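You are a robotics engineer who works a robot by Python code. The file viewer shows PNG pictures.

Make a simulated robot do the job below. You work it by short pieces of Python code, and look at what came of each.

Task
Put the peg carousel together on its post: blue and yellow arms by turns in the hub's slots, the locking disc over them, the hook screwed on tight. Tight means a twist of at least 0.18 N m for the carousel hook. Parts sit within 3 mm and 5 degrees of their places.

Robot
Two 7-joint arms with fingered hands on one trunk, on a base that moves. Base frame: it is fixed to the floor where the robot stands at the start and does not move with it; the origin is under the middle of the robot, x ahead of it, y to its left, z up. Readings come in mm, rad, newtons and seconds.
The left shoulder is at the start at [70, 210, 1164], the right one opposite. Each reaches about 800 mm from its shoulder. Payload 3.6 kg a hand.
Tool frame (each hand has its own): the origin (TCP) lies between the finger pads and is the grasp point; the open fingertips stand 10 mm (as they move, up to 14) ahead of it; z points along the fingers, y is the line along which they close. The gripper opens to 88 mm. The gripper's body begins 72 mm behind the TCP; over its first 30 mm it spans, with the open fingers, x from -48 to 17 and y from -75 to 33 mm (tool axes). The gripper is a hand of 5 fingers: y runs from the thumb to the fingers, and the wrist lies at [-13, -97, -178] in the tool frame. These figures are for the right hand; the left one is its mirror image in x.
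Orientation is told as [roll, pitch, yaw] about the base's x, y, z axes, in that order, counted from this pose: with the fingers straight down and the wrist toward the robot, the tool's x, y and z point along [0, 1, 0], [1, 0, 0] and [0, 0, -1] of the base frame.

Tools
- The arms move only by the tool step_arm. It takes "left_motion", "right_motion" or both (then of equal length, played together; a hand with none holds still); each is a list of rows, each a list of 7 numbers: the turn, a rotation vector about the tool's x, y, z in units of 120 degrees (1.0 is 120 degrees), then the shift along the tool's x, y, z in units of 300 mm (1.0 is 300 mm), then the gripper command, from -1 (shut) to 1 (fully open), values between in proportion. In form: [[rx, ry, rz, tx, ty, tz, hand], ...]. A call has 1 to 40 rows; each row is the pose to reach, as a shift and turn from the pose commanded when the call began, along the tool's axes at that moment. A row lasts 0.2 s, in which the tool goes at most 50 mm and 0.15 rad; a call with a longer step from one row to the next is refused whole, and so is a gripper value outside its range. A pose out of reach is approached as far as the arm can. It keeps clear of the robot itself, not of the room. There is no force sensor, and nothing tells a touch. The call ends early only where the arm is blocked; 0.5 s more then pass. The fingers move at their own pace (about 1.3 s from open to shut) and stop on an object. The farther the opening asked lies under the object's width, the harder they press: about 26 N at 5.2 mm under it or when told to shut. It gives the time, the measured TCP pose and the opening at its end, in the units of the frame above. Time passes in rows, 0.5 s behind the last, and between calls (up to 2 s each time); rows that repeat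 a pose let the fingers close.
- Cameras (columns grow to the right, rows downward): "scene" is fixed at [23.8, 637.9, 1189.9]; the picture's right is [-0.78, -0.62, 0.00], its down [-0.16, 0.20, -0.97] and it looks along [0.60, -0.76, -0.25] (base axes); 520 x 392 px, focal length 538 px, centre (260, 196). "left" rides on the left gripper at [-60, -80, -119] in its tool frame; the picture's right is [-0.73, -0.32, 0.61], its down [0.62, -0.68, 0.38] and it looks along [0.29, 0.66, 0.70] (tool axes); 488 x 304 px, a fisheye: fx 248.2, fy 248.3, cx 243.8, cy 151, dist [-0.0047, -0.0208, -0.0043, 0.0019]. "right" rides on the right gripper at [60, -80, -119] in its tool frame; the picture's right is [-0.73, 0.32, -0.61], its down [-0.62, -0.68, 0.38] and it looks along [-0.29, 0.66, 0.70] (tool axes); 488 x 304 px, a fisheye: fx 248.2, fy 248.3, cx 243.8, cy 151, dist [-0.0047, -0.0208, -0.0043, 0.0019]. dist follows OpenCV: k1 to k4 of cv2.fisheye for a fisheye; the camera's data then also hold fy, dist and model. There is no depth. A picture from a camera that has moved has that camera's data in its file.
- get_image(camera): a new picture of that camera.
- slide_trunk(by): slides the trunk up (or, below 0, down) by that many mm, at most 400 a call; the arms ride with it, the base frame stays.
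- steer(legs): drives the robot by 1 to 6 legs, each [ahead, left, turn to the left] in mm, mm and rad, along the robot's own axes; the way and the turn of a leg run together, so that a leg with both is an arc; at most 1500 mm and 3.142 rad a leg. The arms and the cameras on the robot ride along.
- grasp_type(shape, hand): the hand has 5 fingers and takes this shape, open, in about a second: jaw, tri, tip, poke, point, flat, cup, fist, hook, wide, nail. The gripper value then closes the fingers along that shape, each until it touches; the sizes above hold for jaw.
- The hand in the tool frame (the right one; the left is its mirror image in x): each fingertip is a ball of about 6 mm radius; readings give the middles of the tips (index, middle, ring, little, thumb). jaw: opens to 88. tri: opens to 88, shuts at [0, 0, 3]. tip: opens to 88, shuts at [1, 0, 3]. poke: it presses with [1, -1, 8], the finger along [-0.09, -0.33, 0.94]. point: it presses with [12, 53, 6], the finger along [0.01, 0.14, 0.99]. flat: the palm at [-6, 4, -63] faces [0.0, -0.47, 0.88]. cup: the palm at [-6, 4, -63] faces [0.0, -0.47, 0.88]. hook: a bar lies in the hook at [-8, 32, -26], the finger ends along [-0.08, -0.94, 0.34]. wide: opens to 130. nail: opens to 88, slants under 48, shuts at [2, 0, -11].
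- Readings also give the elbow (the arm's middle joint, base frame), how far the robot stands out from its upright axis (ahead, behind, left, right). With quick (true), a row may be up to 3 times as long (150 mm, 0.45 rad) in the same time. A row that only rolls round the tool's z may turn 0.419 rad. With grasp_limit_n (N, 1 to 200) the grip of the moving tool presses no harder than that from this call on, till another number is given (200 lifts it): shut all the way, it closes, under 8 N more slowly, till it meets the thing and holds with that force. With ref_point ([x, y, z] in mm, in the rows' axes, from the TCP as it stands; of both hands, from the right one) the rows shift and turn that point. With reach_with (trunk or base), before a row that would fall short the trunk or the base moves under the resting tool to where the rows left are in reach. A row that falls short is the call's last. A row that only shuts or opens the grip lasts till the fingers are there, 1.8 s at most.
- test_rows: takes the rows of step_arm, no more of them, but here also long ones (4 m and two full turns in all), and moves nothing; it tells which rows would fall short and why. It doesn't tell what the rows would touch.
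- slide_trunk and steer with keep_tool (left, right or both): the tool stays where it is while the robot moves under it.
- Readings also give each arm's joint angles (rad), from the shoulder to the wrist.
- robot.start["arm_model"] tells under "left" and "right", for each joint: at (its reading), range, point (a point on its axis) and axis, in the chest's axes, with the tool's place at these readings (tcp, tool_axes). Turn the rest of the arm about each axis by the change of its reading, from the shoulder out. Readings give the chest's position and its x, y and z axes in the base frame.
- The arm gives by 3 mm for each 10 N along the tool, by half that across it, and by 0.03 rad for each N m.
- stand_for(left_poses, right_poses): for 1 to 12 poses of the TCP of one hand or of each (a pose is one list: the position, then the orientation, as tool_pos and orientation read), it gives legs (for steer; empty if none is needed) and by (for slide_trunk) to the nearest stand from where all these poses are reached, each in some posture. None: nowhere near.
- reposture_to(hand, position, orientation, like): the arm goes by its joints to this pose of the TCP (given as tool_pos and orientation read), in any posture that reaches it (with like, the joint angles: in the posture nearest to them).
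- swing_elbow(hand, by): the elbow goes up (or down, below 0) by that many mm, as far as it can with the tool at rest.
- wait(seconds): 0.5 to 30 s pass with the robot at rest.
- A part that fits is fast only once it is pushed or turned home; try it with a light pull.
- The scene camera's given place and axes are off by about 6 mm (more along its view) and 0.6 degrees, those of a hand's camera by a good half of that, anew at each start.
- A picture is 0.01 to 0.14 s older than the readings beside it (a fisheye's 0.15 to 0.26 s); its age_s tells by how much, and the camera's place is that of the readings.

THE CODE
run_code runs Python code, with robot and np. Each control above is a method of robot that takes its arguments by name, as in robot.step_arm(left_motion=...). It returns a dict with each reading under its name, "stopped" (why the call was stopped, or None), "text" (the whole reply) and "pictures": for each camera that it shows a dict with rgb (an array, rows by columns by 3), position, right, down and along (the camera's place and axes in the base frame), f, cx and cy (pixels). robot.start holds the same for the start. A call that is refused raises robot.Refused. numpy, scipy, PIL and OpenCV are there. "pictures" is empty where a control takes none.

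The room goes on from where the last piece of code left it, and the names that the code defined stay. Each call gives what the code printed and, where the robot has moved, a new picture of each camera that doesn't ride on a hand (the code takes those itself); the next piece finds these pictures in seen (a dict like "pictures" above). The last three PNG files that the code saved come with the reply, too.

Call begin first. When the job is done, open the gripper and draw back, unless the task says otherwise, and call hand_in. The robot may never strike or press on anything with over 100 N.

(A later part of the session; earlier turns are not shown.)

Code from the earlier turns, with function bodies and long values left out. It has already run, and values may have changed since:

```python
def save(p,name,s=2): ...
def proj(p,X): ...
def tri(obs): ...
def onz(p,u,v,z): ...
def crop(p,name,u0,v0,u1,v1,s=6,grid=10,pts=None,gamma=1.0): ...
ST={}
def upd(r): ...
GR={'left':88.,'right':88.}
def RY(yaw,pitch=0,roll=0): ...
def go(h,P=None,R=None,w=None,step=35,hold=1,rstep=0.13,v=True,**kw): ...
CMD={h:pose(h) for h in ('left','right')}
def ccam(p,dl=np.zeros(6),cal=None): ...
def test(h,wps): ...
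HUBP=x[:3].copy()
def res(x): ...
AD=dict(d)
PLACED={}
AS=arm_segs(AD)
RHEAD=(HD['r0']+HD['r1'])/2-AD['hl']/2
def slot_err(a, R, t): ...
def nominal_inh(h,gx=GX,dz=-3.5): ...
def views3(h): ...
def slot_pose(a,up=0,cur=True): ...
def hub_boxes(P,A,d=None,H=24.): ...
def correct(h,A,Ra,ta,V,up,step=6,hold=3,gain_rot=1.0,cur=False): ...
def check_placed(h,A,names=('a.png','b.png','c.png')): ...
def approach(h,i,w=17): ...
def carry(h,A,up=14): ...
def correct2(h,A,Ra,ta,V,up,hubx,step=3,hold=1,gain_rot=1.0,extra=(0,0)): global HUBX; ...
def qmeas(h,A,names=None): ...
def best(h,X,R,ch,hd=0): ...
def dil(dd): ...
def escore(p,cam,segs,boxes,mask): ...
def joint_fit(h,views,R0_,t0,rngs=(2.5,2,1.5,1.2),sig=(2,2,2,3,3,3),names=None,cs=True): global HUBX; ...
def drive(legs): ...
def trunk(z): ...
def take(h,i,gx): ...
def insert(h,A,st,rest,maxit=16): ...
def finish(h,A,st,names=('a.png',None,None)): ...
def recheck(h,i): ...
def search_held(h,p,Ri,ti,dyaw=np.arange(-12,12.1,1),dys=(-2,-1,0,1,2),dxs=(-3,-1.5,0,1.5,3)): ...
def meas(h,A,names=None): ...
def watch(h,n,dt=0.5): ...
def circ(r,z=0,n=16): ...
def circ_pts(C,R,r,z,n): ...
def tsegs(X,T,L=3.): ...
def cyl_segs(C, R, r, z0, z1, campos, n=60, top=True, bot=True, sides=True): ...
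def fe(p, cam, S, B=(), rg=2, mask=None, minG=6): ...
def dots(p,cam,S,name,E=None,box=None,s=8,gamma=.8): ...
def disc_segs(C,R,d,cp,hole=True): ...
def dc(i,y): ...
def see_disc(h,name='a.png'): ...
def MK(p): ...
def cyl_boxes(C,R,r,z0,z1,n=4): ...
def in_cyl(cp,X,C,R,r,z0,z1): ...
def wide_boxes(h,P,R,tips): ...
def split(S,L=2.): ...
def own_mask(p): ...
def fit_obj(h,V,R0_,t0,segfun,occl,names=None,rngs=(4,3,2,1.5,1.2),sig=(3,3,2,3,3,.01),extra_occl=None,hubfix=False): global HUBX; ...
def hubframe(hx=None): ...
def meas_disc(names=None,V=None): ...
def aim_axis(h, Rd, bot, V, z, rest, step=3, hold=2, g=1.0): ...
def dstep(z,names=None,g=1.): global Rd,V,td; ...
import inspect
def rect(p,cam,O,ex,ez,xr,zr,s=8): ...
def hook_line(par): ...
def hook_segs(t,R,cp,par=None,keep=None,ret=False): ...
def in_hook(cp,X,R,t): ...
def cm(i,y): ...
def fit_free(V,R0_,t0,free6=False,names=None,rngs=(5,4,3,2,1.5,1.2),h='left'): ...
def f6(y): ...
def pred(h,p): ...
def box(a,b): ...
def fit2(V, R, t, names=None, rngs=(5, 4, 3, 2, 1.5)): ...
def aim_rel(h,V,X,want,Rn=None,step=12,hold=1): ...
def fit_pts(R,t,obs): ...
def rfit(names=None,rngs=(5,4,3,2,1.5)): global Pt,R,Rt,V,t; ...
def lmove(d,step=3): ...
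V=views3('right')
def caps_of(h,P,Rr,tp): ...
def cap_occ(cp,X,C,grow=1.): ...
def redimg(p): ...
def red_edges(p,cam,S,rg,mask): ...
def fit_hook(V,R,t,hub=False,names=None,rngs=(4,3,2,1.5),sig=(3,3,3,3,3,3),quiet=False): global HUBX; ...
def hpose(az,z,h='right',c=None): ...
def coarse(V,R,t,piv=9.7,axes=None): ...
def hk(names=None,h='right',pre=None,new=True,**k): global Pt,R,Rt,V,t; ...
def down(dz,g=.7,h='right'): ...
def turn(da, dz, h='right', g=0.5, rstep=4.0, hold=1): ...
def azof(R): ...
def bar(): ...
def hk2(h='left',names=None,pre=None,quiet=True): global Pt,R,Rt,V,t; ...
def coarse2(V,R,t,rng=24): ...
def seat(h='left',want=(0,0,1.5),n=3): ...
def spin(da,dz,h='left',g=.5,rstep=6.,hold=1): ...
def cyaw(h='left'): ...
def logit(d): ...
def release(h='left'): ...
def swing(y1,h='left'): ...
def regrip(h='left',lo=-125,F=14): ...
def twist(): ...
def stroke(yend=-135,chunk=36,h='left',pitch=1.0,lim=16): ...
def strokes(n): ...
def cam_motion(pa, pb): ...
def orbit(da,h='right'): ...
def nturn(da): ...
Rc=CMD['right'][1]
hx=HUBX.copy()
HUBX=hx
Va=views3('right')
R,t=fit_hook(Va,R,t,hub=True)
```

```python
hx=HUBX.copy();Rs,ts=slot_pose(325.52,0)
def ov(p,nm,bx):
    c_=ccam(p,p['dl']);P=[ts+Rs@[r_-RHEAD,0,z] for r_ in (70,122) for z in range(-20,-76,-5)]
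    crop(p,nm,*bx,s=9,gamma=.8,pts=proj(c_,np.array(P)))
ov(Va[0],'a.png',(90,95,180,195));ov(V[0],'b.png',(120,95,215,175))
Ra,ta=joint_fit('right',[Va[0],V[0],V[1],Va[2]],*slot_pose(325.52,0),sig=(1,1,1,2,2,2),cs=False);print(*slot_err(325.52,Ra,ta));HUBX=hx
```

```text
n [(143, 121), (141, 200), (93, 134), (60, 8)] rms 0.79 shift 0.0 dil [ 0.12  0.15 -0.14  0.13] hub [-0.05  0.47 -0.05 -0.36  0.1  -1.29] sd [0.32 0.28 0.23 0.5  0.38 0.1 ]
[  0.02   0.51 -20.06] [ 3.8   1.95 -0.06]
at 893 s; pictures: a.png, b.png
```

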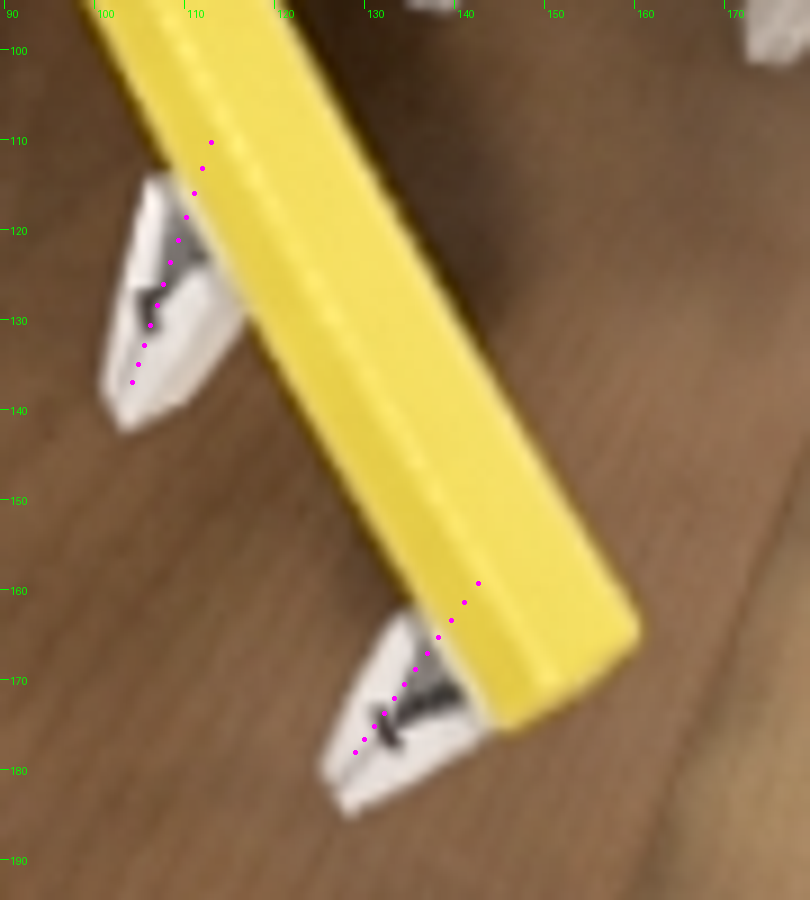

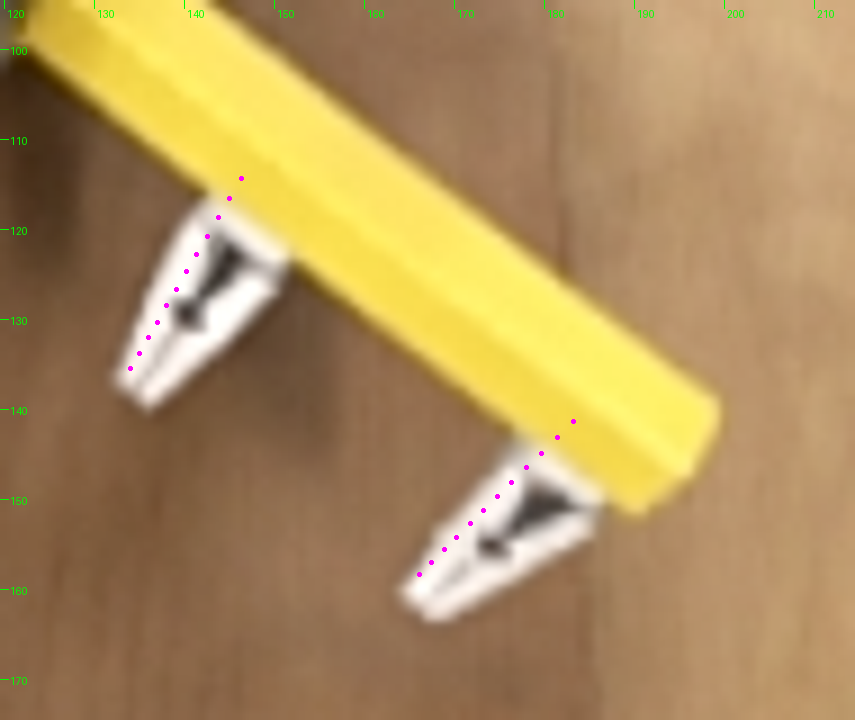

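```python
ca,cb=ccam(Va[0],Va[0]['dl']),ccam(V[0],V[0]['dl']);Rs,ts=slot_pose(325.52,0)
for a,b in (((101.8,140.5),(134.3,138)),((126.5,182.7),(166.3,161.7)),((103.2,142.3),(136,139.8)),((106,129),(140,129.5)),((132.3,175.5),(174,155.3))):
    X,e=tri([(ca,*a),(cb,*b)]);print((Rs.T@(X-ts)+[RHEAD,0,0]).round(1),e)
X0,_=tri([(ca,103.2,142.3),(cb,136,139.8)]);X1=onz(ca,110.2,139.3,X0[2]);print('thickness',Rs.T@(X1-X0))
```

```text
[ 73.8  -7.3 -66.7] [array([ 0., -0.]), array([-0.,  0.])]
[124.5  -8.  -67.3] [array([-0. ,  0.1]), array([-0. , -0.1])]
[ 76.6  -7.4 -66.7] [array([-0.2,  0.5]), array([ 0. , -0.4])]
[ 74.3  -6.9 -41.6] [array([-0.3,  0.6]), array([ 0.1, -0.5])]
[125.1  -8.  -42.5] [array([-0.2,  0.6]), array([ 0. , -0.5])]
thickness [ 0.18  9.07 -0.05]
at 893 s; pictures: none, as the robot has not moved
```

```python
go('right',HUBP+[120,-150,150],RY(70))
go('right',(560,-140,1070),RY(75),w=88,grasp_limit_n=200)
go('left',(600,400,1090),RY(-40))
go('left',(520,400,1100),RY(-45),w=88,grasp_limit_n=200,hold=3)
upd(robot.wait(seconds=2))
Vf=views3('right');R,t=fit_hook(Vf,R,t,hub=True);Rh,th=hubframe();print(Rh.T@(t-th),azof(R)-HUBX[5],ST['left_elbow'])
save(Vf[0],'a.png');save(Vf[1],'b.png');save(Vf[2],'c.png')
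```

```text
right at [ 741.3   83.7 1066.9] [ 0.06 -0.17 70.19] err [-0.34  4.75 -3.61] [ 0.18 -0.    0.19] w 39.5
right at [ 560.4 -136.2 1071.2] [-0.17  0.17 75.11] err [0.4 3.8 1.2] [-0.21 -0.12  0.12] w 82.3
left at [ 601.7  401.1 1088.9] [ -0.11  -0.4  -39.59] err [ 1.7  1.1 -1.1] [-0.34 -0.23  0.41] w 30.5
left at [ 519.6  400.6 1098.4] [  0.11  -0.29 -44.98] err [-0.4  0.6 -1.6] [-0.12 -0.28  0.02] w 82.1
  n [[146, 253], [139, 208], [149, 196]] rms 0.95 d [ 0.24 -0.23  0.03 -0.29 -0.42 -0.04] sd [0.31 0.23 0.14 0.12 0.13 0.34] hub [ 0.66 -0.33 -0.46 -0.1  -0.33 -1.24]
[ 0.34  0.23 11.67] 33.034665071427305 [200.2, 606.6, 1237.5]
at 903 s; pictures: scene, a.png, b.png, c.png
```

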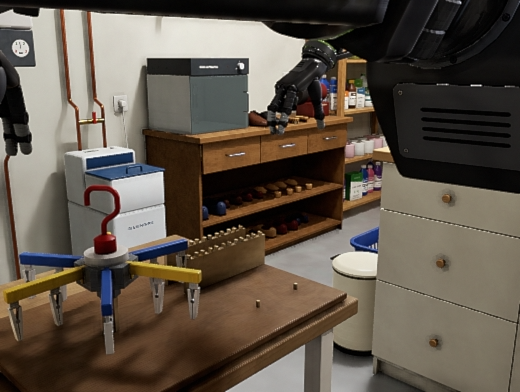

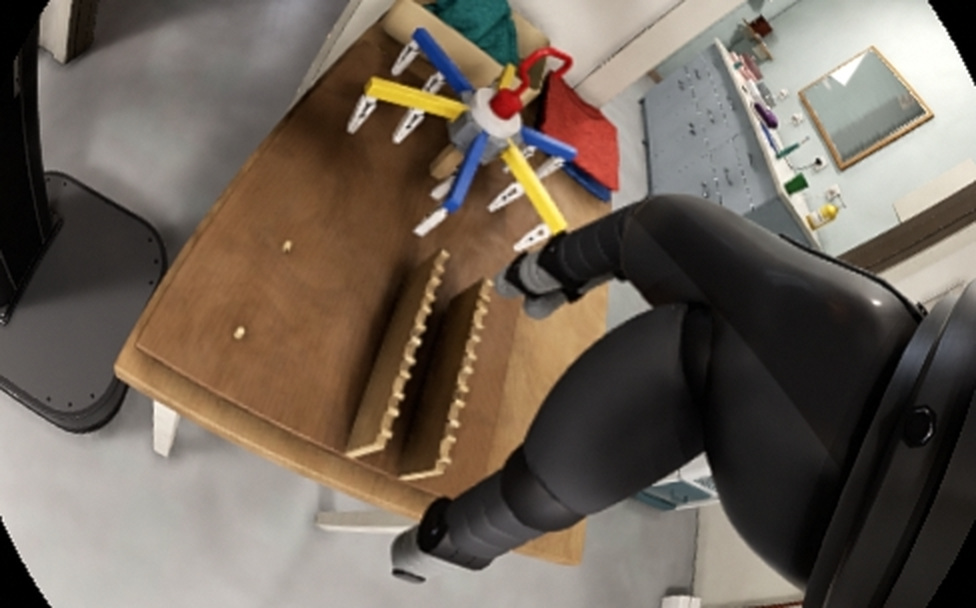

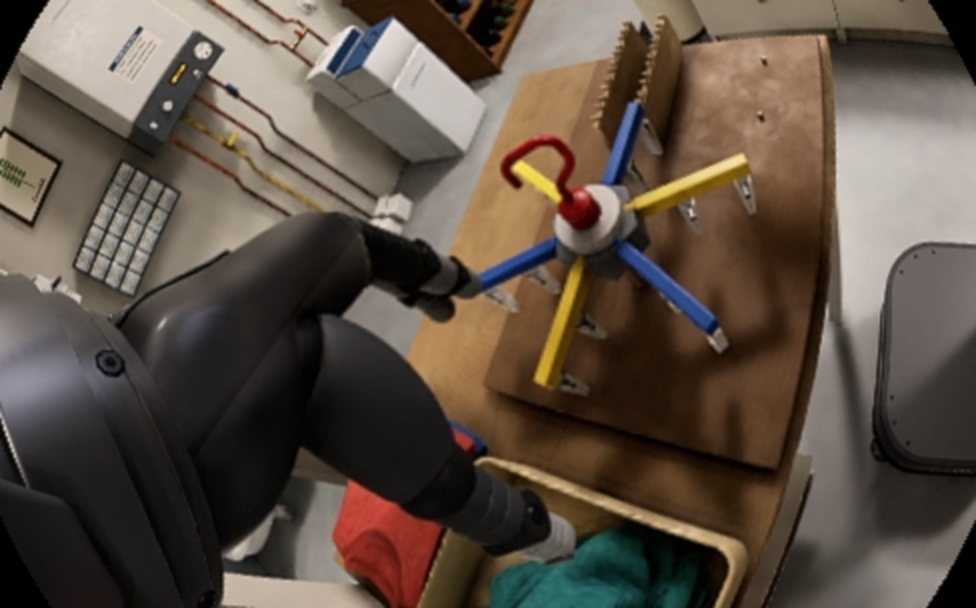

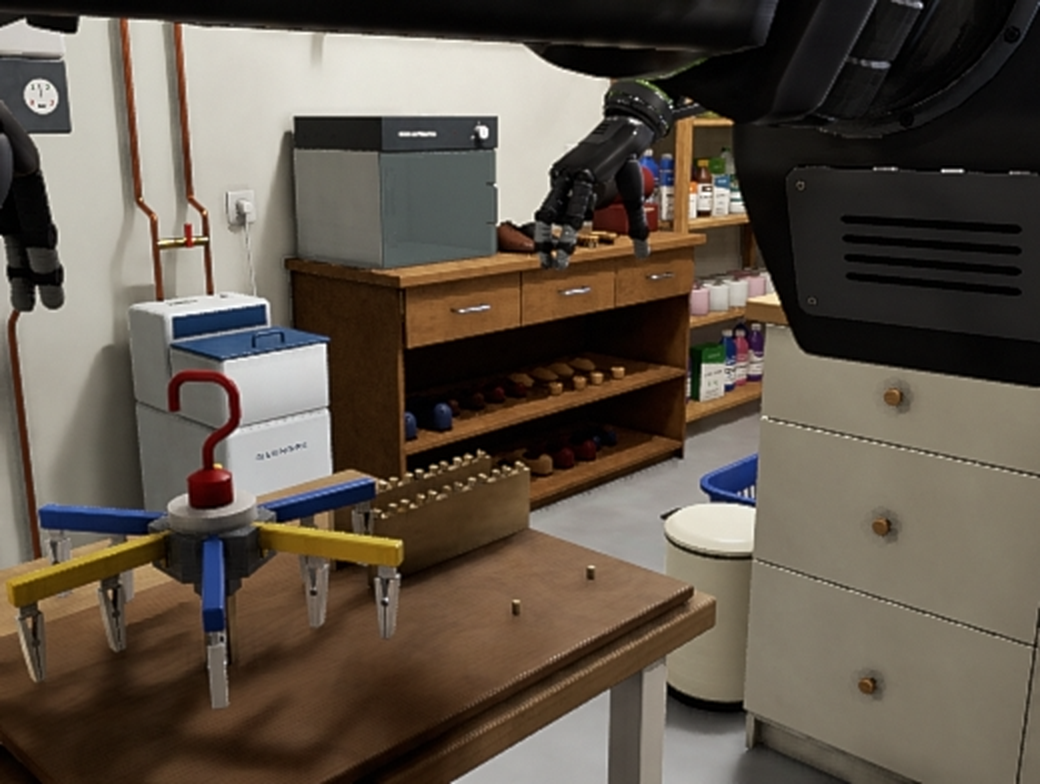

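Request:
hand_in()

```text
Handed in.
```

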